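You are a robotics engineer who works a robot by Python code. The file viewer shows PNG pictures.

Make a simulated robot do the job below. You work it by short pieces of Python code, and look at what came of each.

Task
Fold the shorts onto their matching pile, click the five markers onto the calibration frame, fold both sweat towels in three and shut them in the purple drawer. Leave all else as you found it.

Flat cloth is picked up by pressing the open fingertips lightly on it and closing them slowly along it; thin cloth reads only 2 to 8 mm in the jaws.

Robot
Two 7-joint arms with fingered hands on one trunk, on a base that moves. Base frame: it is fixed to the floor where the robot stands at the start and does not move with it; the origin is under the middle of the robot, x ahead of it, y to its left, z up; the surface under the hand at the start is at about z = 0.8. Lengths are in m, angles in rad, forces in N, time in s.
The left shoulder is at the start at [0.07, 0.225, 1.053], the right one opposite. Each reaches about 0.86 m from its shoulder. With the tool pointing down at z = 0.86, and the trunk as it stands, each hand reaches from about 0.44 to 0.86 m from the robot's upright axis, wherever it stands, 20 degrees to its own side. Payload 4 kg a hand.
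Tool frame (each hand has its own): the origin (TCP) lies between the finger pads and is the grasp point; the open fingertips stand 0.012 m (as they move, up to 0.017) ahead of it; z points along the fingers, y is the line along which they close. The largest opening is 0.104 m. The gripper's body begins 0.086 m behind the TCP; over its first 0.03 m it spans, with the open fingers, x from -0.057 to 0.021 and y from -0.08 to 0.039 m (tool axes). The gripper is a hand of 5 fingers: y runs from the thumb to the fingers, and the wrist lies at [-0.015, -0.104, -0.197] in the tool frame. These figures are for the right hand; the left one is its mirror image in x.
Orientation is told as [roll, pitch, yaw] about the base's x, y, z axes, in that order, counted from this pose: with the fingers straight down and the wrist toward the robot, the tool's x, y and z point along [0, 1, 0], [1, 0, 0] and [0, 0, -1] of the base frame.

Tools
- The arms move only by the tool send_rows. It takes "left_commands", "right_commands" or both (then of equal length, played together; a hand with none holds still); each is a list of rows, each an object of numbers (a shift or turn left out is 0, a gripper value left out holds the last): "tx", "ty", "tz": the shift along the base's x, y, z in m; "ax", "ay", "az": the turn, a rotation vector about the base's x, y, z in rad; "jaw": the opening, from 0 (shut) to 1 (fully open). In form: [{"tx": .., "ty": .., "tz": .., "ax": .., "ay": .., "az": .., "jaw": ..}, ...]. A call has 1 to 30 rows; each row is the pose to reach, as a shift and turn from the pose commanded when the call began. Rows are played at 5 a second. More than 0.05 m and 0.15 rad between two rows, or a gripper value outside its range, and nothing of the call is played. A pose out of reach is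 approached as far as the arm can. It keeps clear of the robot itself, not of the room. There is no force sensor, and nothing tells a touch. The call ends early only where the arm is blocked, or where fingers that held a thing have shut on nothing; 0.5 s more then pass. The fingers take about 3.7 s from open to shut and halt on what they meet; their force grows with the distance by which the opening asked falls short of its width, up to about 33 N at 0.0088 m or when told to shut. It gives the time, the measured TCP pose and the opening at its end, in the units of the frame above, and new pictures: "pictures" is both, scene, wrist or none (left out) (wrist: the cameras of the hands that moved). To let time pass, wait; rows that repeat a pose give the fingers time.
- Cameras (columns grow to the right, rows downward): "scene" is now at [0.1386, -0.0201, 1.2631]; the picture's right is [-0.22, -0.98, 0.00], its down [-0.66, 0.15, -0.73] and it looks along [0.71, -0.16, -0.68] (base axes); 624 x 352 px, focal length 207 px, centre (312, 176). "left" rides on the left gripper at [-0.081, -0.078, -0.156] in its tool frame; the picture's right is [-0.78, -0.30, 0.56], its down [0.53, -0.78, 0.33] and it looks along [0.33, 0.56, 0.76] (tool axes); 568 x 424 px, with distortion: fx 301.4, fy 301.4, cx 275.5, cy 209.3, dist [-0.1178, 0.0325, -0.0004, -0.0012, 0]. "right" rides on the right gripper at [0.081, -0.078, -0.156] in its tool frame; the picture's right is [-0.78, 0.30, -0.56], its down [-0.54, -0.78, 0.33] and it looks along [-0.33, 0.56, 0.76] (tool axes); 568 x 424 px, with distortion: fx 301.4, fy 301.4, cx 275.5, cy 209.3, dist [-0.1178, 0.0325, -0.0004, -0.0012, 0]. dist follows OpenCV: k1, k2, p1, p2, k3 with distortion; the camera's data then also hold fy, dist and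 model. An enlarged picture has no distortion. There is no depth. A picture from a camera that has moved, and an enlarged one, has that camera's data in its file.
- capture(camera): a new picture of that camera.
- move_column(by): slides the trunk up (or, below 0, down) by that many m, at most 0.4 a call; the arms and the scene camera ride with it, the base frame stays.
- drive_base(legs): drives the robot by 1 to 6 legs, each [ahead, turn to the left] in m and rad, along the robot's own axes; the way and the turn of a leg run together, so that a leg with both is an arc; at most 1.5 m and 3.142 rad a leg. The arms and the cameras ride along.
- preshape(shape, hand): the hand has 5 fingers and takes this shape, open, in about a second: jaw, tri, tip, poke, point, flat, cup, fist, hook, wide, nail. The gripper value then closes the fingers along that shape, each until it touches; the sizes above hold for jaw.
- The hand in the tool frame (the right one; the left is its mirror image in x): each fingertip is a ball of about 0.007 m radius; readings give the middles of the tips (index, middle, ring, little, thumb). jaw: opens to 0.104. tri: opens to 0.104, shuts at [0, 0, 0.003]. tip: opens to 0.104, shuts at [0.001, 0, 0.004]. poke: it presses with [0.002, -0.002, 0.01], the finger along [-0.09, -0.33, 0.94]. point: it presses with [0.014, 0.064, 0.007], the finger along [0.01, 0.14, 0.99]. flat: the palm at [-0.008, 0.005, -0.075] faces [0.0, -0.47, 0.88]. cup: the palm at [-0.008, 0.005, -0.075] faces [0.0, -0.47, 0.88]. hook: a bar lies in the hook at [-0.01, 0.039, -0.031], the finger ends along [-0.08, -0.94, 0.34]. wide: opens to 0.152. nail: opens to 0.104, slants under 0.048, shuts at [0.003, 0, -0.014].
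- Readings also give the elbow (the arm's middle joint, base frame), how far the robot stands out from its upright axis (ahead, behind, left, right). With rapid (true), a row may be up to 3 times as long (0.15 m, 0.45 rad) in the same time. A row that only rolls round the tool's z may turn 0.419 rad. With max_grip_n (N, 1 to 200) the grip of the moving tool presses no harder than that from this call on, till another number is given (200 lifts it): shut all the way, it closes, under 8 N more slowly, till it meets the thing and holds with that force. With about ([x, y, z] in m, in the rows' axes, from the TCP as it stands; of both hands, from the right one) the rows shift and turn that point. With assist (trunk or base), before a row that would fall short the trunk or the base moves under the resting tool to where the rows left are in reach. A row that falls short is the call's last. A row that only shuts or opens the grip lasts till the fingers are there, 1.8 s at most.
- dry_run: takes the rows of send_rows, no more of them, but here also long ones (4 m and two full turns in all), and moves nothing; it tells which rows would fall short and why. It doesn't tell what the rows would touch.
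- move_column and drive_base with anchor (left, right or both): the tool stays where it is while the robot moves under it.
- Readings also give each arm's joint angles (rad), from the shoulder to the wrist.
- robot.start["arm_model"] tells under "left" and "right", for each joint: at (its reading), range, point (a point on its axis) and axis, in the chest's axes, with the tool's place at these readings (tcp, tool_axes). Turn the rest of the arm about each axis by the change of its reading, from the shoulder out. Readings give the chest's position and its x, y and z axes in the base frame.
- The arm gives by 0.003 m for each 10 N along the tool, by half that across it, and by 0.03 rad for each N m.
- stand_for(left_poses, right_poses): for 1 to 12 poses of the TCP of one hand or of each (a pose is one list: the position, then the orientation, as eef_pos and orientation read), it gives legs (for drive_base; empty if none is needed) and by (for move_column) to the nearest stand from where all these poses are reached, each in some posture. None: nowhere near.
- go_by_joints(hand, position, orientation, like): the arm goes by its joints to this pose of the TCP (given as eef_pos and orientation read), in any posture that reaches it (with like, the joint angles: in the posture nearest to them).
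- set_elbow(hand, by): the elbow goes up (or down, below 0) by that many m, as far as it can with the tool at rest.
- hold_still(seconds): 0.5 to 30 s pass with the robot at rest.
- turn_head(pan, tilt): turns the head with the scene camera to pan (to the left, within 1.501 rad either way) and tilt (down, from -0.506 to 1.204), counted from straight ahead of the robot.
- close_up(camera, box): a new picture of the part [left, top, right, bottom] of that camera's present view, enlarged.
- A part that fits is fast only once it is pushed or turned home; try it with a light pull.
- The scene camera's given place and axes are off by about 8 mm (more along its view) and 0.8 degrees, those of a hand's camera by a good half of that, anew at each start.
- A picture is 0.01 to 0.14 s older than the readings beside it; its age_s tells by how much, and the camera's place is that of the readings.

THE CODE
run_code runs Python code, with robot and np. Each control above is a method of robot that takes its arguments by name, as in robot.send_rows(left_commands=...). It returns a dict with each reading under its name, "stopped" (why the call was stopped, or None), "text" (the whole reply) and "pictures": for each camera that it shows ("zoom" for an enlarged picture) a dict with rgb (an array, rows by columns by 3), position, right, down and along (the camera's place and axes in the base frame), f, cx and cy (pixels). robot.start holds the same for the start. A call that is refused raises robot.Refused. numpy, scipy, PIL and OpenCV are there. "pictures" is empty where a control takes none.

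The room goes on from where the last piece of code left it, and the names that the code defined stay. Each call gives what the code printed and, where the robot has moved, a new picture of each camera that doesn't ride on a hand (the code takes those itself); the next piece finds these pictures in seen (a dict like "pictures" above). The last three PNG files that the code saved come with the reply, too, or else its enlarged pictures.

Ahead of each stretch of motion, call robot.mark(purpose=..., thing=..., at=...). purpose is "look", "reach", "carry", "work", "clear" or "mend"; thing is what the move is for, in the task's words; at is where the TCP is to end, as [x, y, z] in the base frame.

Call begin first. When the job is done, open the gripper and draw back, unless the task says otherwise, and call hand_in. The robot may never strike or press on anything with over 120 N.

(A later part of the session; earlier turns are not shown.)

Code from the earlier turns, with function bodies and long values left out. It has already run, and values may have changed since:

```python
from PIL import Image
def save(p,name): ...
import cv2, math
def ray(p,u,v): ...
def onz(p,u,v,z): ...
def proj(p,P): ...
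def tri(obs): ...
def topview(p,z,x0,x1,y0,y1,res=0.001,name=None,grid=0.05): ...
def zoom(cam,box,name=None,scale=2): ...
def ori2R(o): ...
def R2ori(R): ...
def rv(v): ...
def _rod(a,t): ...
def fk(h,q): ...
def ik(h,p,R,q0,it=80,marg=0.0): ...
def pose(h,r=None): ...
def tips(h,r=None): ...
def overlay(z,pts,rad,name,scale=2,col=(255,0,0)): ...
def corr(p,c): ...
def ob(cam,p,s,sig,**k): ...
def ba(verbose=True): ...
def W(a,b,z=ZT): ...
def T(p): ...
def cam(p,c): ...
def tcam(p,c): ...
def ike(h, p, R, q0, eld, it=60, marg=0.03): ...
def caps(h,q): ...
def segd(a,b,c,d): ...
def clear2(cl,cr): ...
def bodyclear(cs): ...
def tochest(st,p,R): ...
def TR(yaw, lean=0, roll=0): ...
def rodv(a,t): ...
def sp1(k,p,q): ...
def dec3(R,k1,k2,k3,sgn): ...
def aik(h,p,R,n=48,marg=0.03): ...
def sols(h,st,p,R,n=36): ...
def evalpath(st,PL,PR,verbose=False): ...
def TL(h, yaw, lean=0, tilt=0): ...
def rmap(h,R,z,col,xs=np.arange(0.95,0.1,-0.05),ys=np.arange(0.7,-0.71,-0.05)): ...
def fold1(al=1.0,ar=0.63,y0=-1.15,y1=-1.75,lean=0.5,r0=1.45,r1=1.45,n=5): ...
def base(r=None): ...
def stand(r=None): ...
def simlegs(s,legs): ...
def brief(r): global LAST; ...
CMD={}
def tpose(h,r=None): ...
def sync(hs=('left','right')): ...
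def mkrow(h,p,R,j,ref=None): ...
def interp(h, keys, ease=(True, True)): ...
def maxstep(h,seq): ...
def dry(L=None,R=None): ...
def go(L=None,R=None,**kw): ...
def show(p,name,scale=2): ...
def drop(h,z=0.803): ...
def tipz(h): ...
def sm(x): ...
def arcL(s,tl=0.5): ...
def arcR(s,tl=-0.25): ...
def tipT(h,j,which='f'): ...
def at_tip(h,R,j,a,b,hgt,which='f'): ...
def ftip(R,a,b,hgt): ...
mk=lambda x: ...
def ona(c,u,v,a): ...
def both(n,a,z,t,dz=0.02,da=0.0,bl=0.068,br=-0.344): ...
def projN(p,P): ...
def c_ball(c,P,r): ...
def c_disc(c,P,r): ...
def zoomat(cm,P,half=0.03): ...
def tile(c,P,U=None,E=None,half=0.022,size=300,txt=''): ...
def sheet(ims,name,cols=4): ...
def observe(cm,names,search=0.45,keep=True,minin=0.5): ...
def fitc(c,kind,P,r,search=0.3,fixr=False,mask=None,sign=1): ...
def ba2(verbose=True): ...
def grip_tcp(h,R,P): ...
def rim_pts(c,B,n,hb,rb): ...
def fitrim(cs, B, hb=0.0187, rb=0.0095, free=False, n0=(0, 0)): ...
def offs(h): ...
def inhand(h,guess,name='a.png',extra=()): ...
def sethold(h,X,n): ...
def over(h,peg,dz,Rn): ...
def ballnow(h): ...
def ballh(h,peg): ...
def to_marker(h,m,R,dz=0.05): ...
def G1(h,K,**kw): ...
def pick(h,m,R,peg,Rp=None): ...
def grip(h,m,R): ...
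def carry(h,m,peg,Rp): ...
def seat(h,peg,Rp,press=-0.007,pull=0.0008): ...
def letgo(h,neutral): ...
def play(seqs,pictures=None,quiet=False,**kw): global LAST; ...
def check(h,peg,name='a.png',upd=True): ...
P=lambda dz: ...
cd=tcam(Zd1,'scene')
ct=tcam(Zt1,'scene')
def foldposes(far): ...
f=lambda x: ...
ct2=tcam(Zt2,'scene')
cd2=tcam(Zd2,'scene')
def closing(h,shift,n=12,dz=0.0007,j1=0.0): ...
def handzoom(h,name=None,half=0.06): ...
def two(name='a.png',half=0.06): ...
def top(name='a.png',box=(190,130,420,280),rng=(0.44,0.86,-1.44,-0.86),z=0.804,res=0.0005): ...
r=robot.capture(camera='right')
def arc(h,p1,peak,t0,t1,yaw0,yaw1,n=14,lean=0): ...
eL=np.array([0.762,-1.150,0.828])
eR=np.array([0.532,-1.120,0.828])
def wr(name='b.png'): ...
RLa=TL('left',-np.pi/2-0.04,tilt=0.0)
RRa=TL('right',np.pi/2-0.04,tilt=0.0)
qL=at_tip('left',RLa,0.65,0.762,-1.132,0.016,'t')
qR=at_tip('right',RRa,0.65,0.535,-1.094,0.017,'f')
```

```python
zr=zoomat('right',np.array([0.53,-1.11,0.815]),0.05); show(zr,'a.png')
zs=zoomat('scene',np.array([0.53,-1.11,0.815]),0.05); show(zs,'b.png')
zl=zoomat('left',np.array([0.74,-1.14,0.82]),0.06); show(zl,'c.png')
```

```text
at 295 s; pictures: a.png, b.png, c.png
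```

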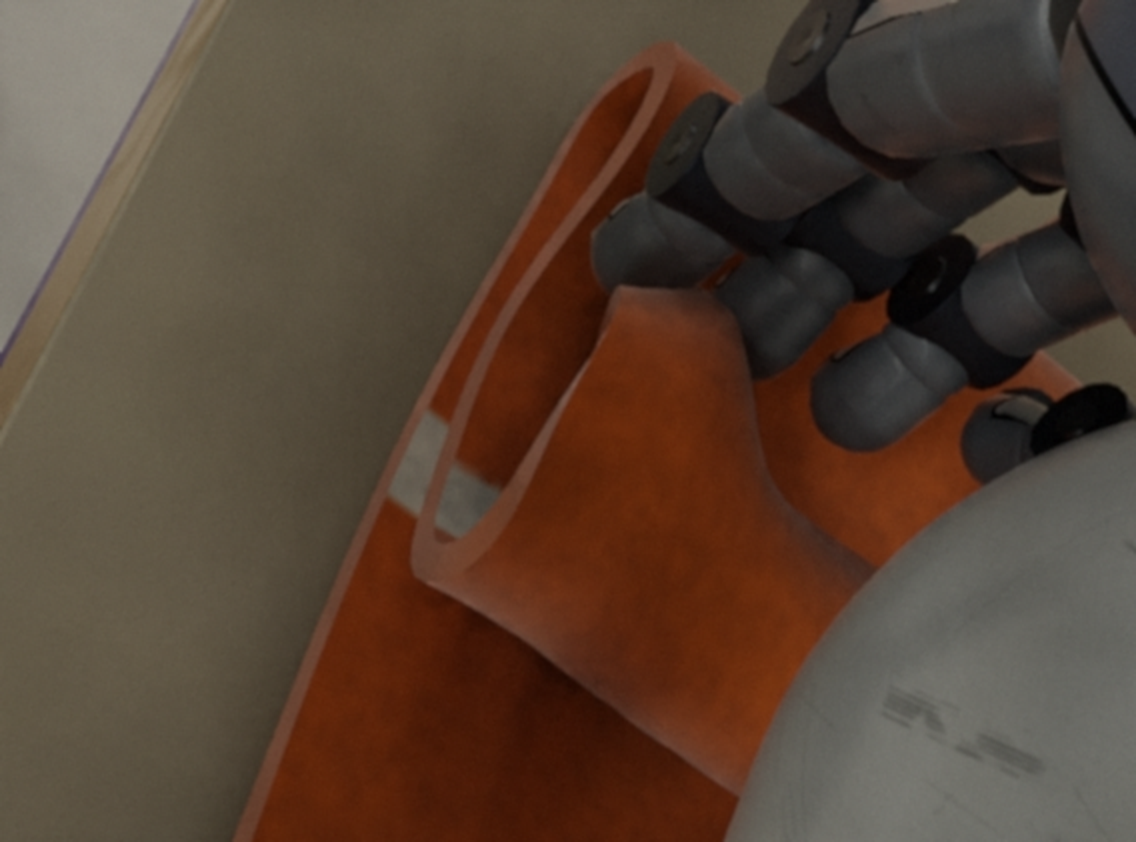

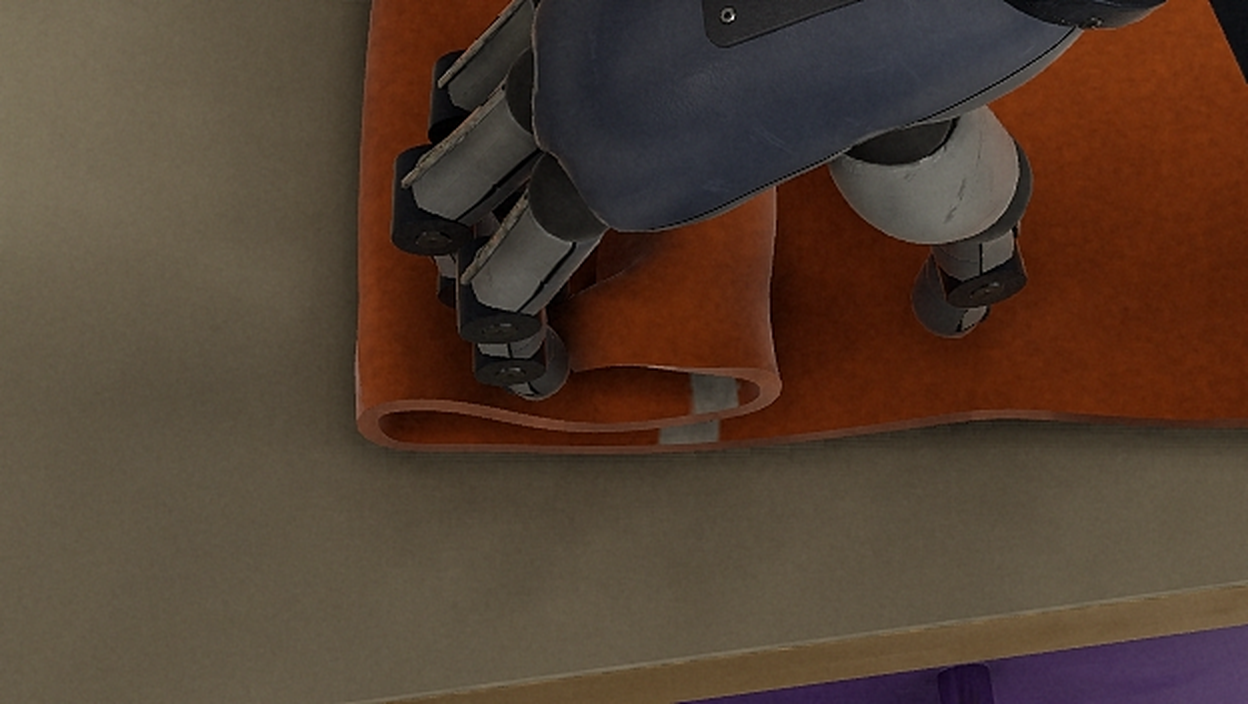

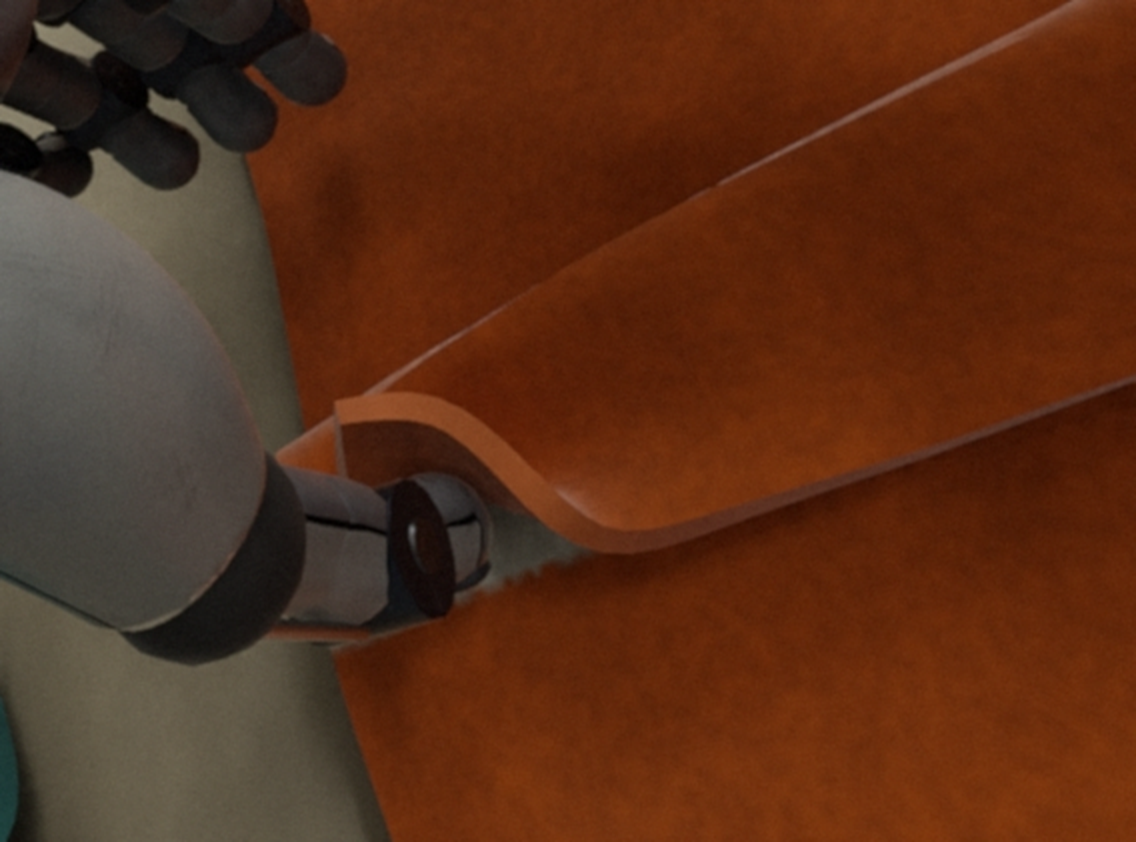

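```python
RLb=TL('left',-np.pi/2-0.04,tilt=0.3); RRb=TL('right',np.pi/2-0.04,tilt=-0.3)
k1L=at_tip('left',RLb,0.65,0.756,-1.138,0.0135,'t'); k1R=at_tip('right',RRb,0.65,0.537,-1.101,0.013,'f')
k2L=k1L+[-0.002,-0.04,0.001]; k2R=k1R+[0,-0.055,0.0]
robot.mark(purpose='work',thing='orange sweat towel',at=W(*k2L).tolist())
go(L=[(3,k1L,RLb,None),(5,k2L,None,None)],R=[(3,k1R,RRb,None),(5,k2R,None,None)],quiet=True)
print(tipz('left'),tipz('right'))
c=top(); wr()
```

```text
left err [0.2 0.4 0.3] mm [ 0.003 -0.002 -0.003] gap 0.0659
   right err [0.  0.4 0.2] mm [ 0.002  0.002 -0.   ] gap 0.0677
[38.4 38.3 41.4 55.3 15.4] [12.9 13.3 17.4 29.2 38. ]
at 297 s; pictures: scene, a.png, b.png
```

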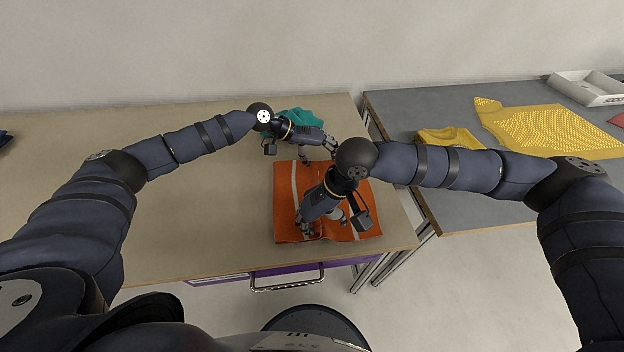

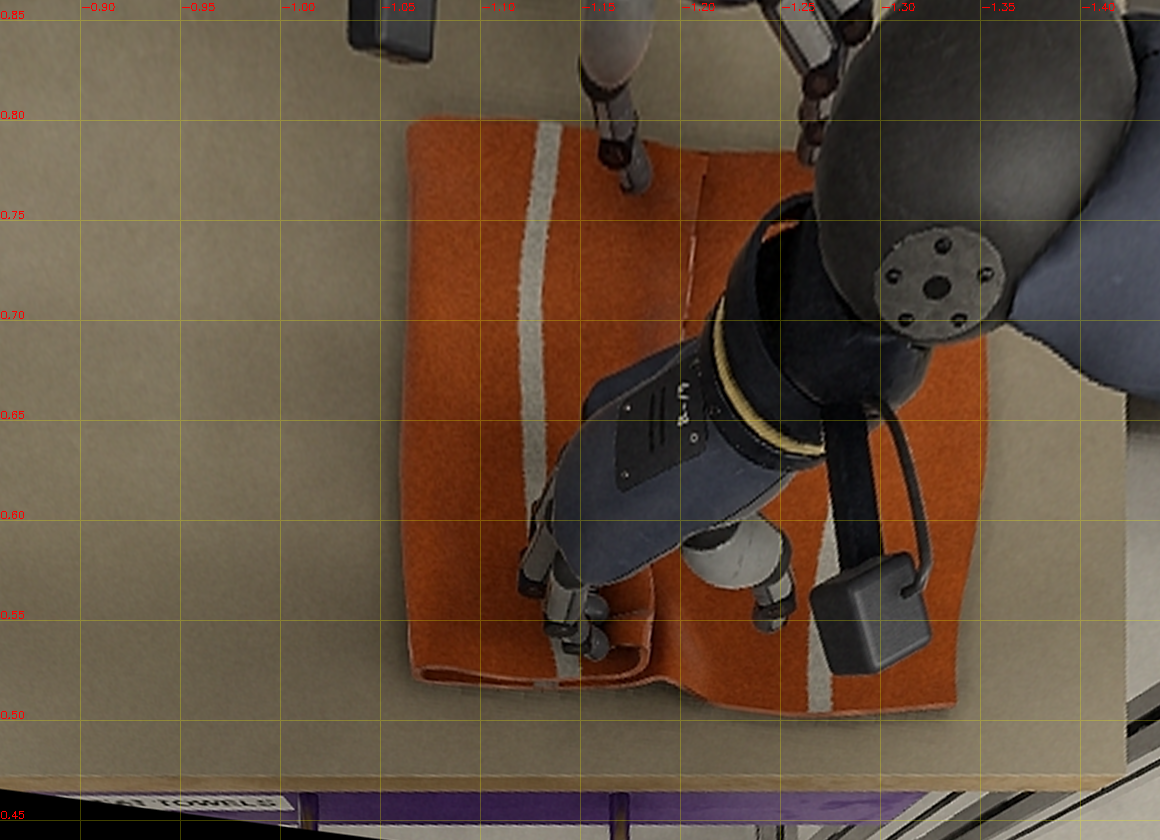

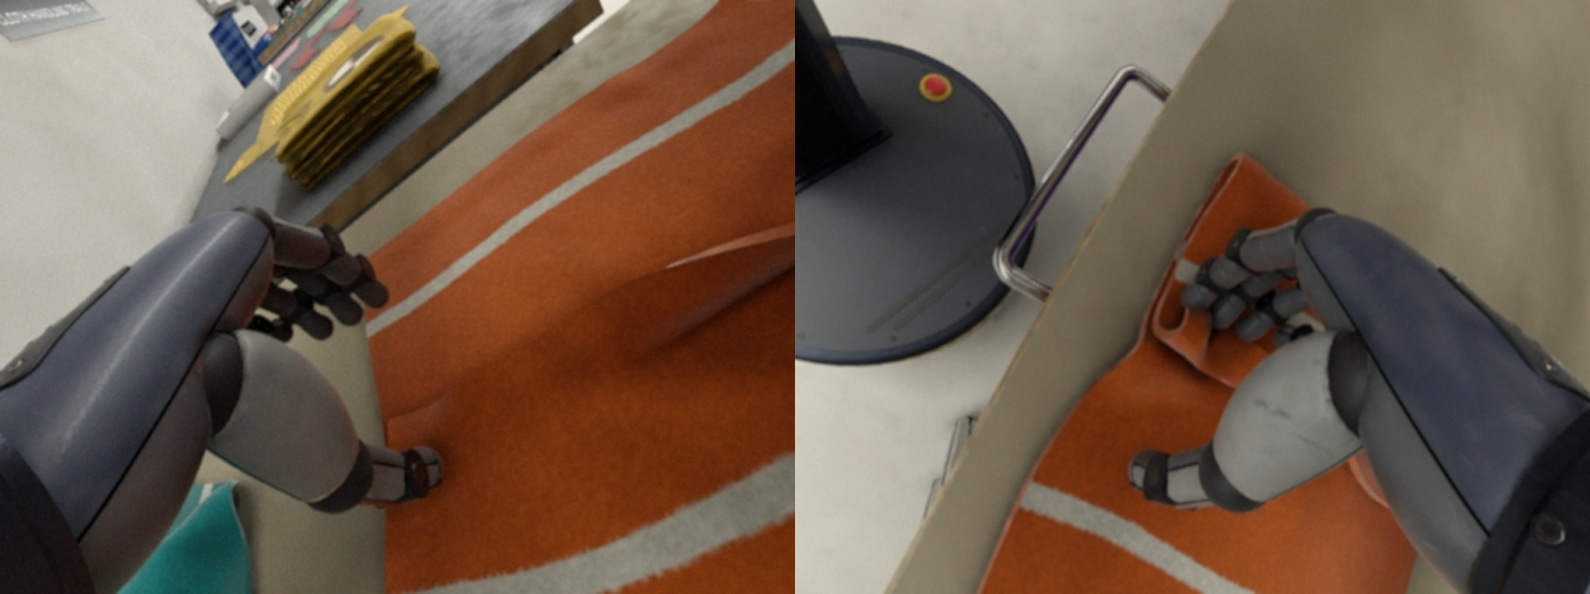

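```python
k3R=k2R+[0,-0.016,0.009]; k4R=k2R+[0,-0.058,0.009]
go(L=[(7,k2L+[0,-0.015,0.045],None,0.5)],R=[(3,k3R,None,None),(4,k4R,None,None)],quiet=True)
print(tipz('left'),tipz('right'))
c=top(); wr()
```

```text
left err [ 0.2  0.2 -0.2] mm [ 0.003 -0.002 -0.003] gap 0.0515
   right err [ 0.   0.3 -0.1] mm [ 0.002 -0.     0.   ] gap 0.0666
[80.2 80.2 83.7 95.9 61.1] [22.9 22.  26.1 38.  46.7]
at 299 s; pictures: scene, a.png, b.png
```

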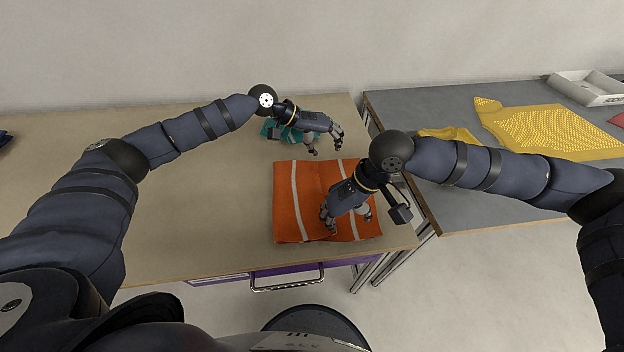

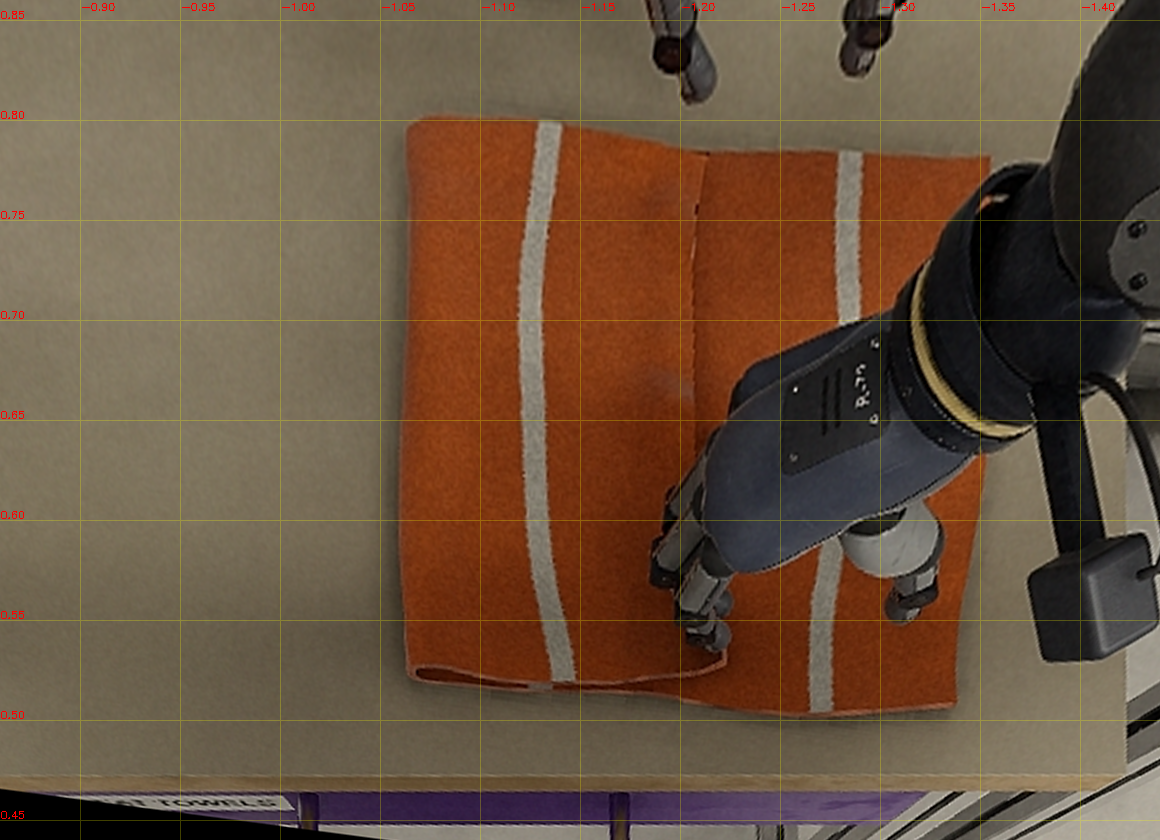

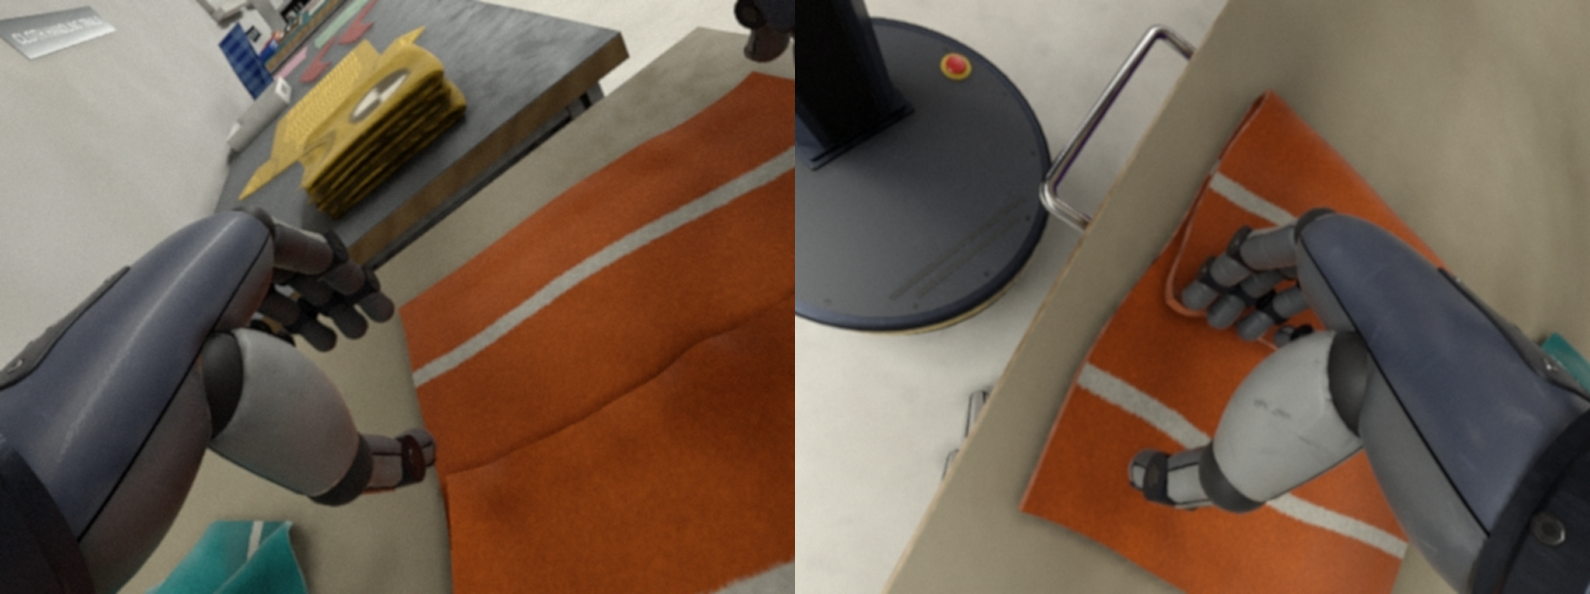

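```python
RL=TL('left',-np.pi/2-0.03,tilt=-0.045); RR=TL('right',np.pi/2-0.03,tilt=0.07)
J0=0.44
pL=at_tip('left',RL,J0,0.756,-1.353-0.007,0.0,'f'); pR=at_tip('right',RR,J0,0.530,-1.338-0.007,0.0,'t')
print(pL,pR)
robot.mark(purpose='reach',thing='orange sweat towel',at=W(*pR).tolist())
go(L=[(8,pL+[0,0,0.035],RL,J0),(4,pL+[0,0,0.004],None,None)],R=[(3,k4R+[0,-0.022,0.001],None,None),(5,pR+[0,0,0.032],RR,J0),(4,pR+[0,0,0.004],None,None)])
print(tipz('left'),tipz('right'))
c=top(); two('b.png',0.07)
```

```text
[ 0.7539 -1.3298  0.8124] [ 0.5309 -1.3149  0.8121]
t 301.7 stop None base [ 0.1945 -1.1049 -0.327 ] col 0.056
 left [ 0.7537 -1.3299  0.8169] ori [ 0.002  0.044 -1.602] gap 0.0464 elbow [ 0.65 -0.95  1.03] q [ 1.32  0.28 -1.44  1.2   1.58 -0.98 -0.45]
 right [ 0.5312 -1.3151  0.8161] ori [-0.002 -0.07   1.54 ] gap 0.0461 elbow [ 0.31 -1.64  1.02] q [ 1.15  0.87 -1.4   1.99  1.82 -1.05 -0.92]
left joints allow a turn about the tool's z of: [0.873, -2.618] right joints allow a turn about the tool's z of: [2.967, -2.793]
   left err [-0.2 -0.1  0.5] mm [-0.001 -0.002 -0.001] gap 0.0464
   right err [ 0.3 -0.2 -0. ] mm [-0.    -0.002 -0.001] gap 0.0461
[ 4.7  4.8  6.8 21.7  8.5] [ 6.7  7.2 10.9 24.1  4.6]
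at 302 s; pictures: scene, a.png, b.png
```

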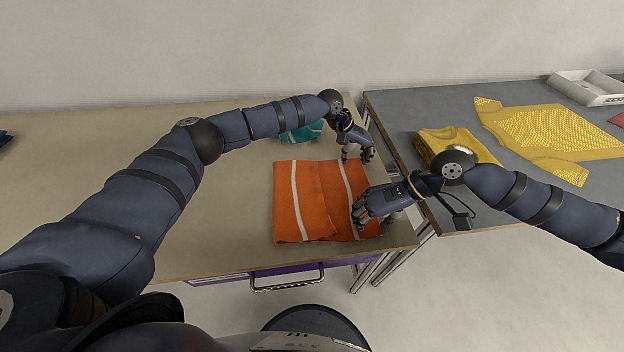

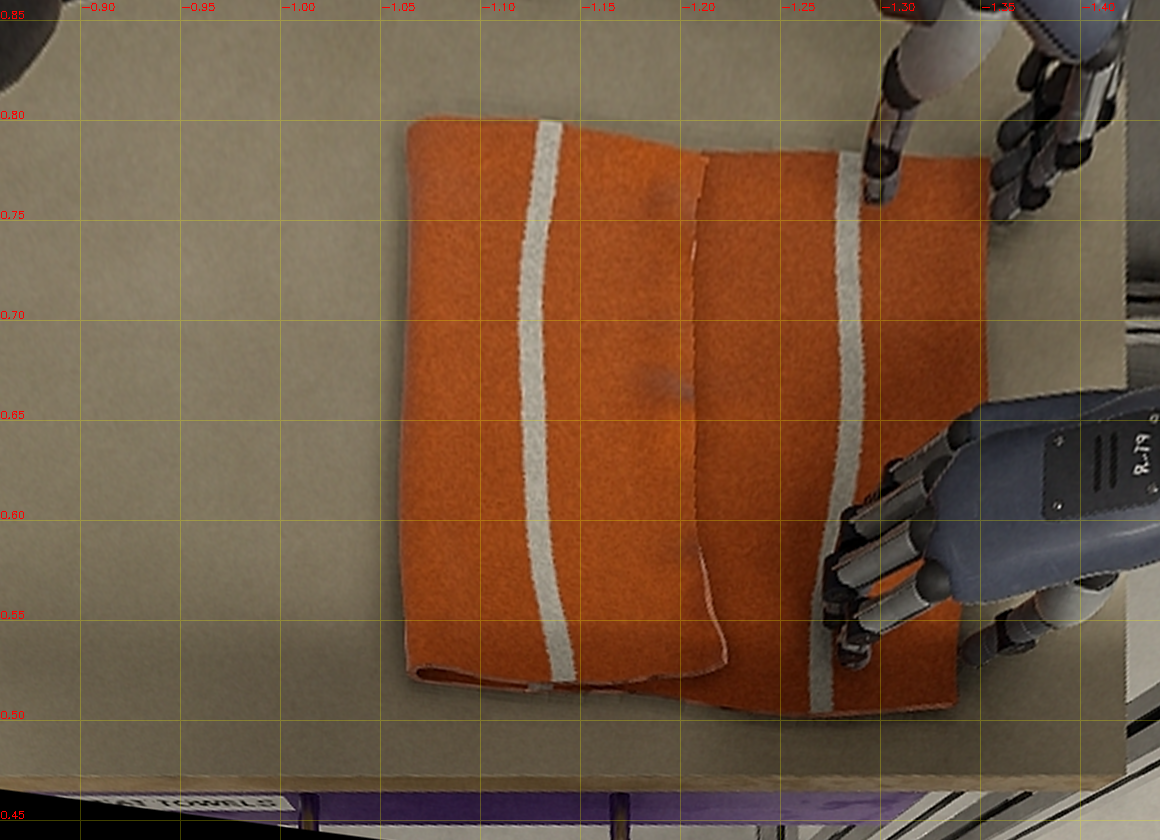

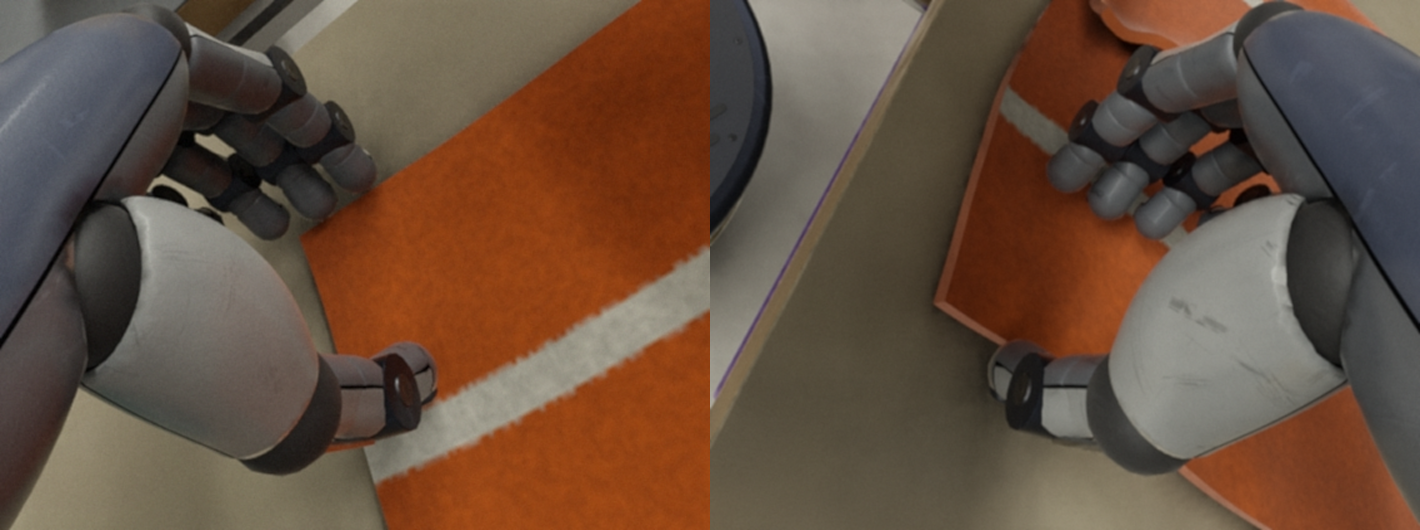

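```python
cL=CMD['left'][0].copy(); cR=CMD['right'][0].copy()
RR=TL('right',np.pi/2-0.03,tilt=0.09)
go(L=[(2,cL-[0,0,0.0055],None,None)],R=[(2,cR-[0,0,0.0047],RR,None)],quiet=True)
print(tipz('left'),tipz('right'))
play({'left':closing('left',[0,0.019,-0.0008],n=11,dz=0.0),'right':closing('right',[0,0.019,0.0012],n=11,dz=0.0003)},quiet=True)
print(tipz('left'),tipz('right'))
c=top(); two('b.png',0.06)
```

```text
left err [-0.4 -0.5  2.3] mm [-0.005 -0.004  0.001] gap 0.0468
   right err [ 0.1 -0.1  2.9] mm [-0.006 -0.005 -0.003] gap 0.0464
[ 1.1  1.2  3.3 18.2  4.7] [ 5.3  5.9  9.6 22.9  2.3]
   left err [-0.2 -0.4  2.6] mm [-0.005 -0.002  0.001] gap 0.0079
   right err [-0.3 -0.4  1. ] mm [-0.001 -0.005 -0.003] gap 0.0047
[ 0.4  1.2  4.2 18.8  5.8] [ 5.   4.3  8.  20.4  8.4]
at 306 s; pictures: scene, a.png, b.png
```

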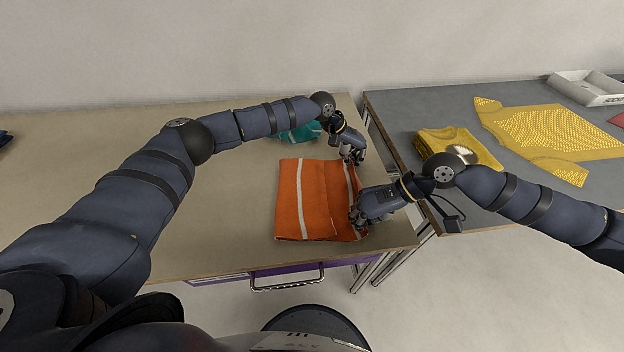

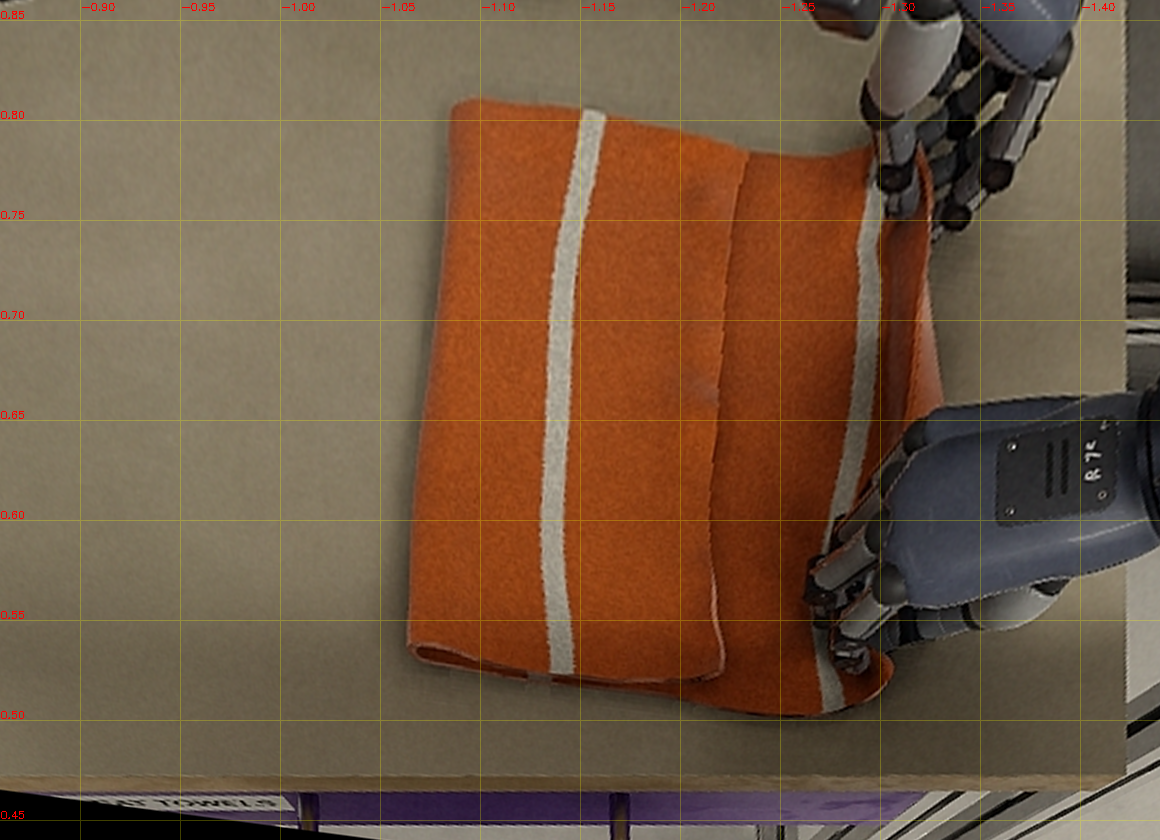

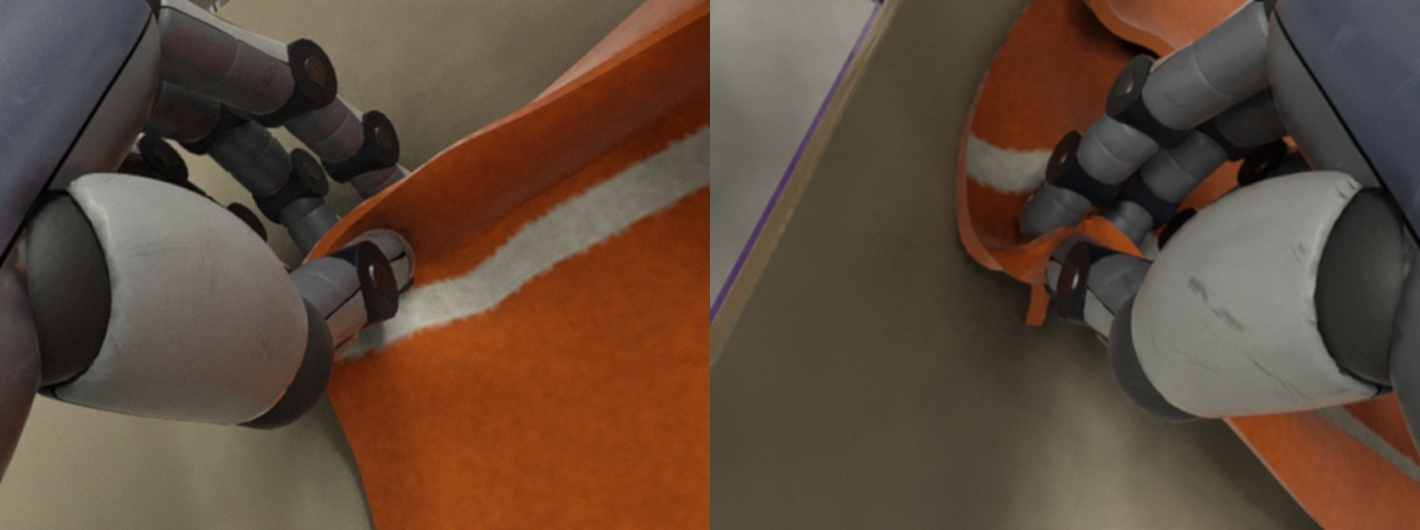

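```python
eL=np.array([0.768,-1.156,0.837]); eR=np.array([0.544,-1.135,0.837])
robot.mark(purpose='work',thing='orange sweat towel',at=W(*eR).tolist())
play({'left':arc('left',eL,0.062,-0.045,0.45,-np.pi/2-0.03,-np.pi/2-0.08,16),'right':arc('right',eR,0.062,0.09,-0.35,np.pi/2-0.03,np.pi/2-0.08,16)})
print(tipz('left'),tipz('right'))
c=top(); wr()
```

```text
t 309.5 stop None base [ 0.1945 -1.1049 -0.327 ] col 0.056
 left [ 0.7682 -1.1556  0.837 ] ori [ 0.    -0.45  -1.651] gap 0.0061 elbow [ 0.59 -0.75  0.98] q [ 0.93  0.86 -1.05  1.52  2.11 -0.87 -1.14]
 right [ 0.544  -1.1347  0.8367] ori [0.002 0.351 1.491] gap 0.0047 elbow [ 0.49 -1.47  1.07] q [ 1.45  0.13 -1.62  1.87  1.46 -1.25 -0.08]
left joints allow a turn about the tool's z of: [2.269, -0.524] right joints allow a turn about the tool's z of: [1.92, -1.745]
   left err [0.2 0.4 0. ] mm [ 0.  0. -0.] gap 0.0061
   right err [-0.   0.3 -0.3] mm [-0.001  0.002 -0.   ] gap 0.0047
[31.9 31.8 31.  44.9 30.9] [22.  21.8 27.8 39.3 30.5]
at 310 s; pictures: scene, a.png, b.png
```

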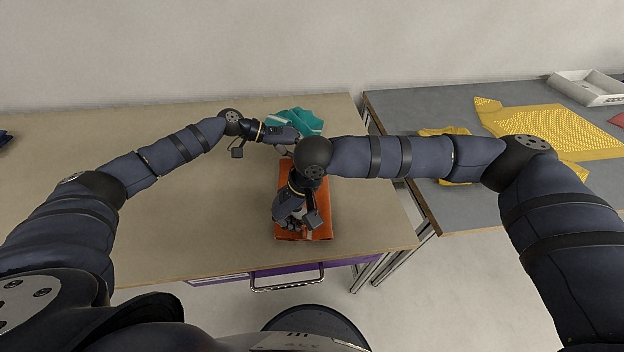

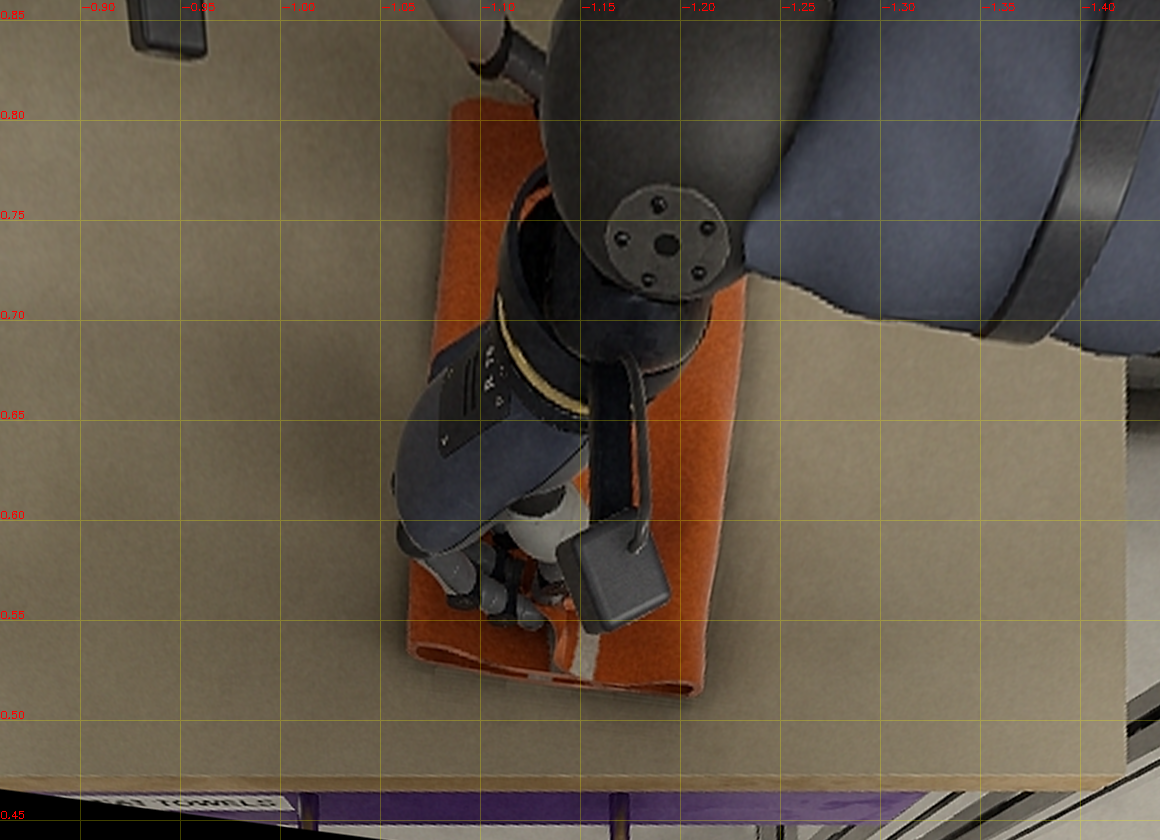

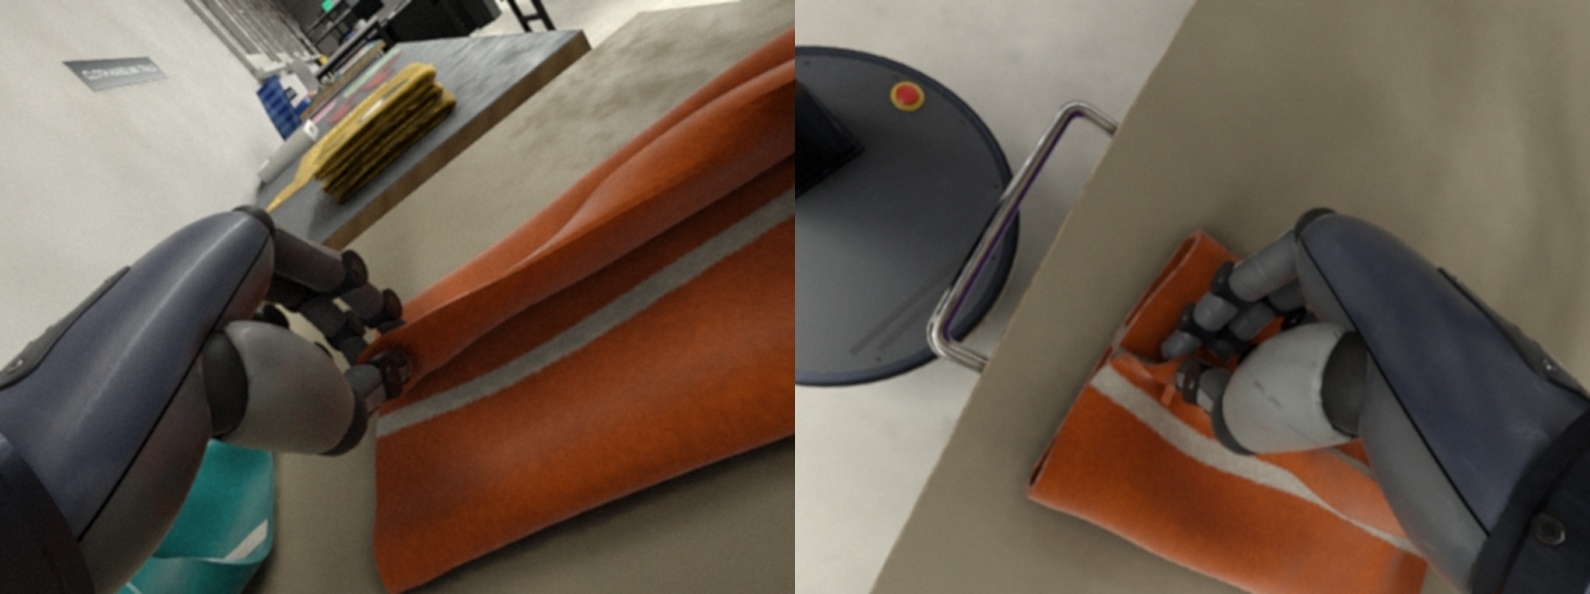

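```python
yl,yr=-np.pi/2-0.08,np.pi/2-0.08
RLb=TL('left',yl,tilt=-0.25); RRb=TL('right',yr,tilt=0.3)
k1L=at_tip('left',RLb,0.6,0.766,-1.172,0.0215,'f'); k1R=at_tip('right',RRb,0.6,0.548,-1.153,0.021,'t')
d=np.array([0.08,1,0])
k2L=k1L+0.045*d+[0,0,0.004]; k2R=k1R+0.045*d+[0,0,0.003]
robot.mark(purpose='work',thing='orange sweat towel',at=W(*k2R).tolist())
go(L=[(3,eL+[0,0.002,0.0],None,0.17),(7,k1L,RLb,0.6),(5,k2L,None,None)],R=[(3,eR+[0,0.002,0.002],None,0.17),(7,k1R,RRb,0.6),(5,k2R,None,None)],quiet=True)
print(tipz('left'),tipz('right'))
c=top(); wr()
```

```text
left err [-0.1  0.4 -0.6] mm [-0.004  0.002  0.002] gap 0.0623
   right err [-0.   0.4 -0.2] mm [ 0.004 -0.004  0.001] gap 0.0626
[25.  25.2 27.2 38.5 44.6] [45.9 46.1 48.9 59.8 23.8]
at 313 s; pictures: scene, a.png, b.png
```

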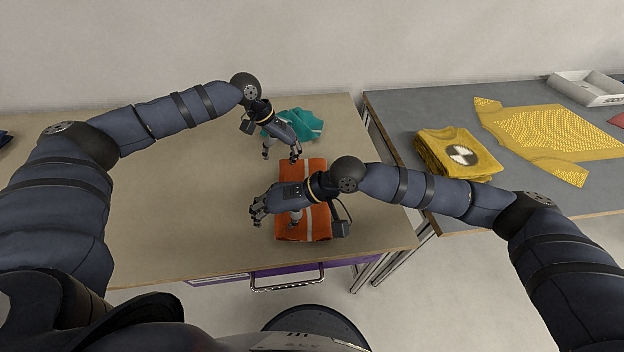

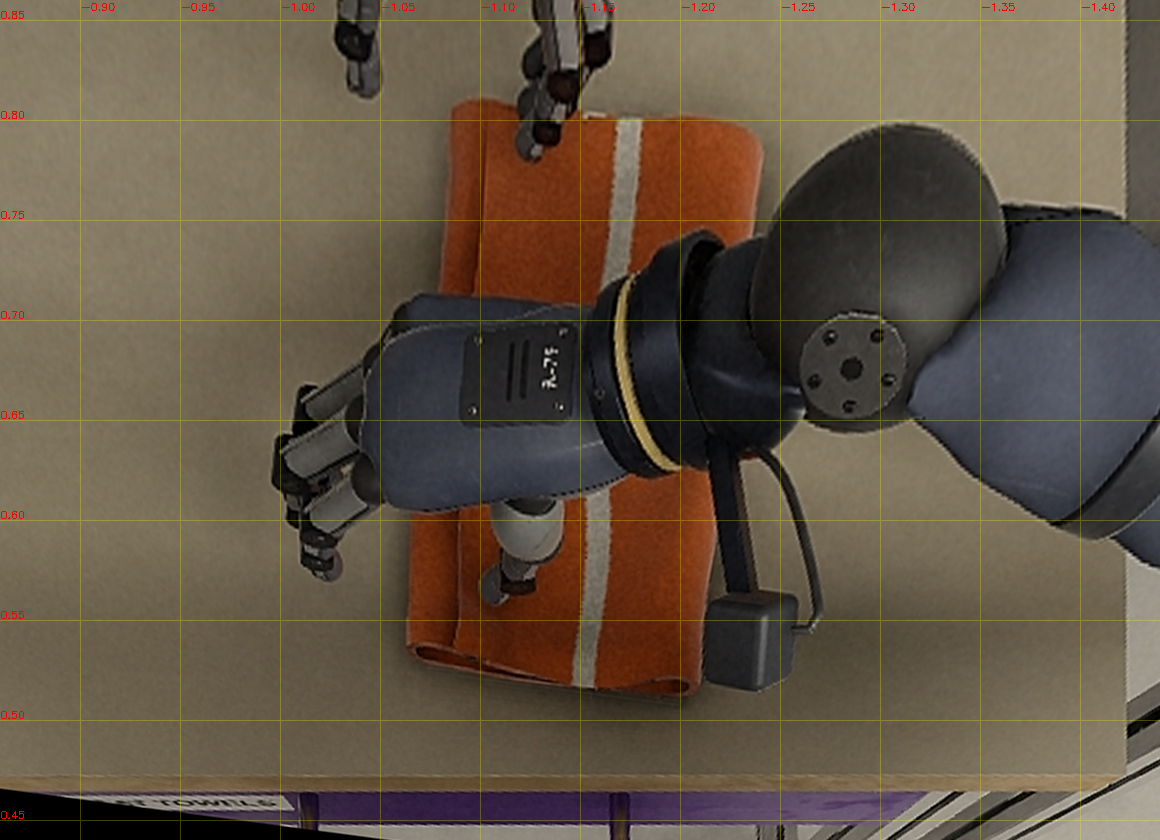

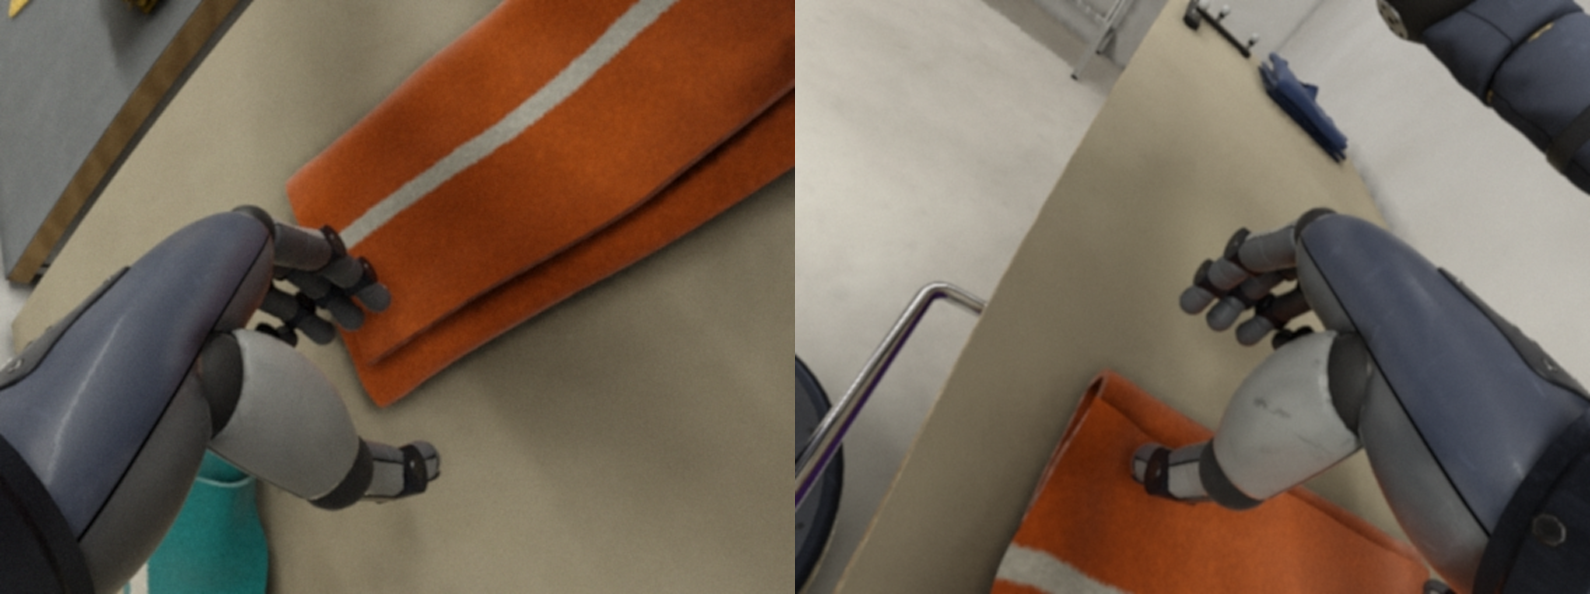

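```python
def t2(n,u1,u2,c1=None,c2=None):
    X,e=tri([(c1 or ct,u1[0]/2,u1[1]/2),(c2 or ct2,u2[0]/2,u2[1]/2)]); print(n,X,e); return X
t2('stripe1 end',(596,268),(550,348)); t2('stripe2 end',(824,414),(646,617)); t2('ridge',(903,272),(930,540)); t2('bend',(908,290),(970,545)); t2('NL',(677,482),(475,570)); t2('c1',(462,556),(205,500))
t2('peak',(432,190),(600,180)); t2('stripe1 left',(305,400),(305,268))
for z in (0.803,0.815,0.83): print(z,'NR',onz(ct2,1022/2,330/2,z),'stripe3',onz(ct2,992/2,463/2,z),'e',onz(ct2,700/2,198/2,z))
t2('front LB',(482,604),(103,444),cd,cd2); t2('hL bend',(622,362),(428,463),cd,cd2); t2('hR bend',(690,222),(797,405),cd,cd2)
```

```text
stripe1 end [ 0.9375 -1.1227  0.8559] [0.0007, 0.0007]
stripe2 end [ 0.8809 -1.1417  0.8045] [0.0003, 0.0003]
ridge [ 0.8894 -1.2229  0.8174] [0.0012, 0.0012]
bend [ 0.8999 -1.2365  0.8044] [0.0005, 0.0005]
NL [ 0.9133 -1.0947  0.7986] [0.0, 0.0]
c1 [ 0.944  -1.0188  0.8068] [0.0002, 0.0002]
peak [ 1.008  -1.1416  0.8642] [0.0027, 0.0027]
stripe1 left [ 1.013  -1.052   0.8348] [0.0004, 0.0004]
0.803 NR [ 0.9992 -1.2686  0.803 ] stripe3 [ 0.9364 -1.2489  0.803 ] e [ 1.0832 -1.1754  0.803 ]
0.815 NR [ 0.983  -1.2653  0.815 ] stripe3 [ 0.9216 -1.2461  0.815 ] e [ 1.065  -1.1743  0.815 ]
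0.83 NR [ 0.9628 -1.2612  0.83  ] stripe3 [ 0.9033 -1.2425  0.83  ] e [ 1.0422 -1.1729  0.83  ]
front LB [ 0.4865 -0.8187  0.6568] [0.001, 0.001]
hL bend [ 0.4436 -1.      0.7219] [0.0028, 0.0028]
hR bend [ 0.4438 -1.1733  0.725 ] [0.0018, 0.0018]
at 313 s; pictures: none, as the robot has not moved
```

```python
hL=np.array([0.83,-1.03,0.935]); hR=np.array([0.73,-1.25,0.935])
robot.mark(purpose='reach',thing='teal sweat towel',at=W(0.97,-1.25,0.82).tolist())
go(L=[(2,k2L+[0.003,0.008,0.025],None,None),(6,hL,TL('left',-0.9,lean=0.2),0.5)],R=[(2,k2R+[0.003,0.006,0.025],None,None),(6,hR,TL('right',1.15,lean=0.2),0.5)],quiet=True)
s0=base(); legs=[[0.075,0.42]]; print(simlegs(s0,legs))
r=robot.drive_base(legs=legs,anchor='both'); brief(r); sync()
Zt3=zoomat('scene',np.array([0.98,-1.14,0.82]),0.14); show(Zt3,'a.png'); ct3=tcam(Zt3,'scene')
ZtL=zoomat('left',np.array([0.98,-1.14,0.82]),0.16); show(ZtL,'b.png')
ZtR=zoomat('right',np.array([0.98,-1.18,0.82]),0.16); show(ZtR,'c.png')
```

```text
left err [-0.1  0.1 -0.2] mm [ 0.002  0.003 -0.002] gap 0.0522
   right err [-0.2  0.2  0.4] mm [ 0.001  0.003 -0.001] gap 0.0518
[ 0.2685 -1.1136  0.093 ]
t 320.6 stop None base [ 0.2672 -1.1175  0.111 ] col 0.056
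 left [ 0.83   -1.0223  0.9345] ori [ 0.199 -0.002 -0.885] gap 0.0522 elbow [ 0.58 -0.69  1.09] q [ 1.49  0.56 -1.4   1.76  1.22 -1.11  0.18]
 right [ 0.7335 -1.244   0.9355] ori [-0.203 -0.007  1.164] gap 0.0518 elbow [ 0.54 -1.61  1.09] q [ 1.44  1.17 -1.34  2.26  1.4  -1.04  0.01]
at 321 s; pictures: scene, a.png, b.png, c.png
```

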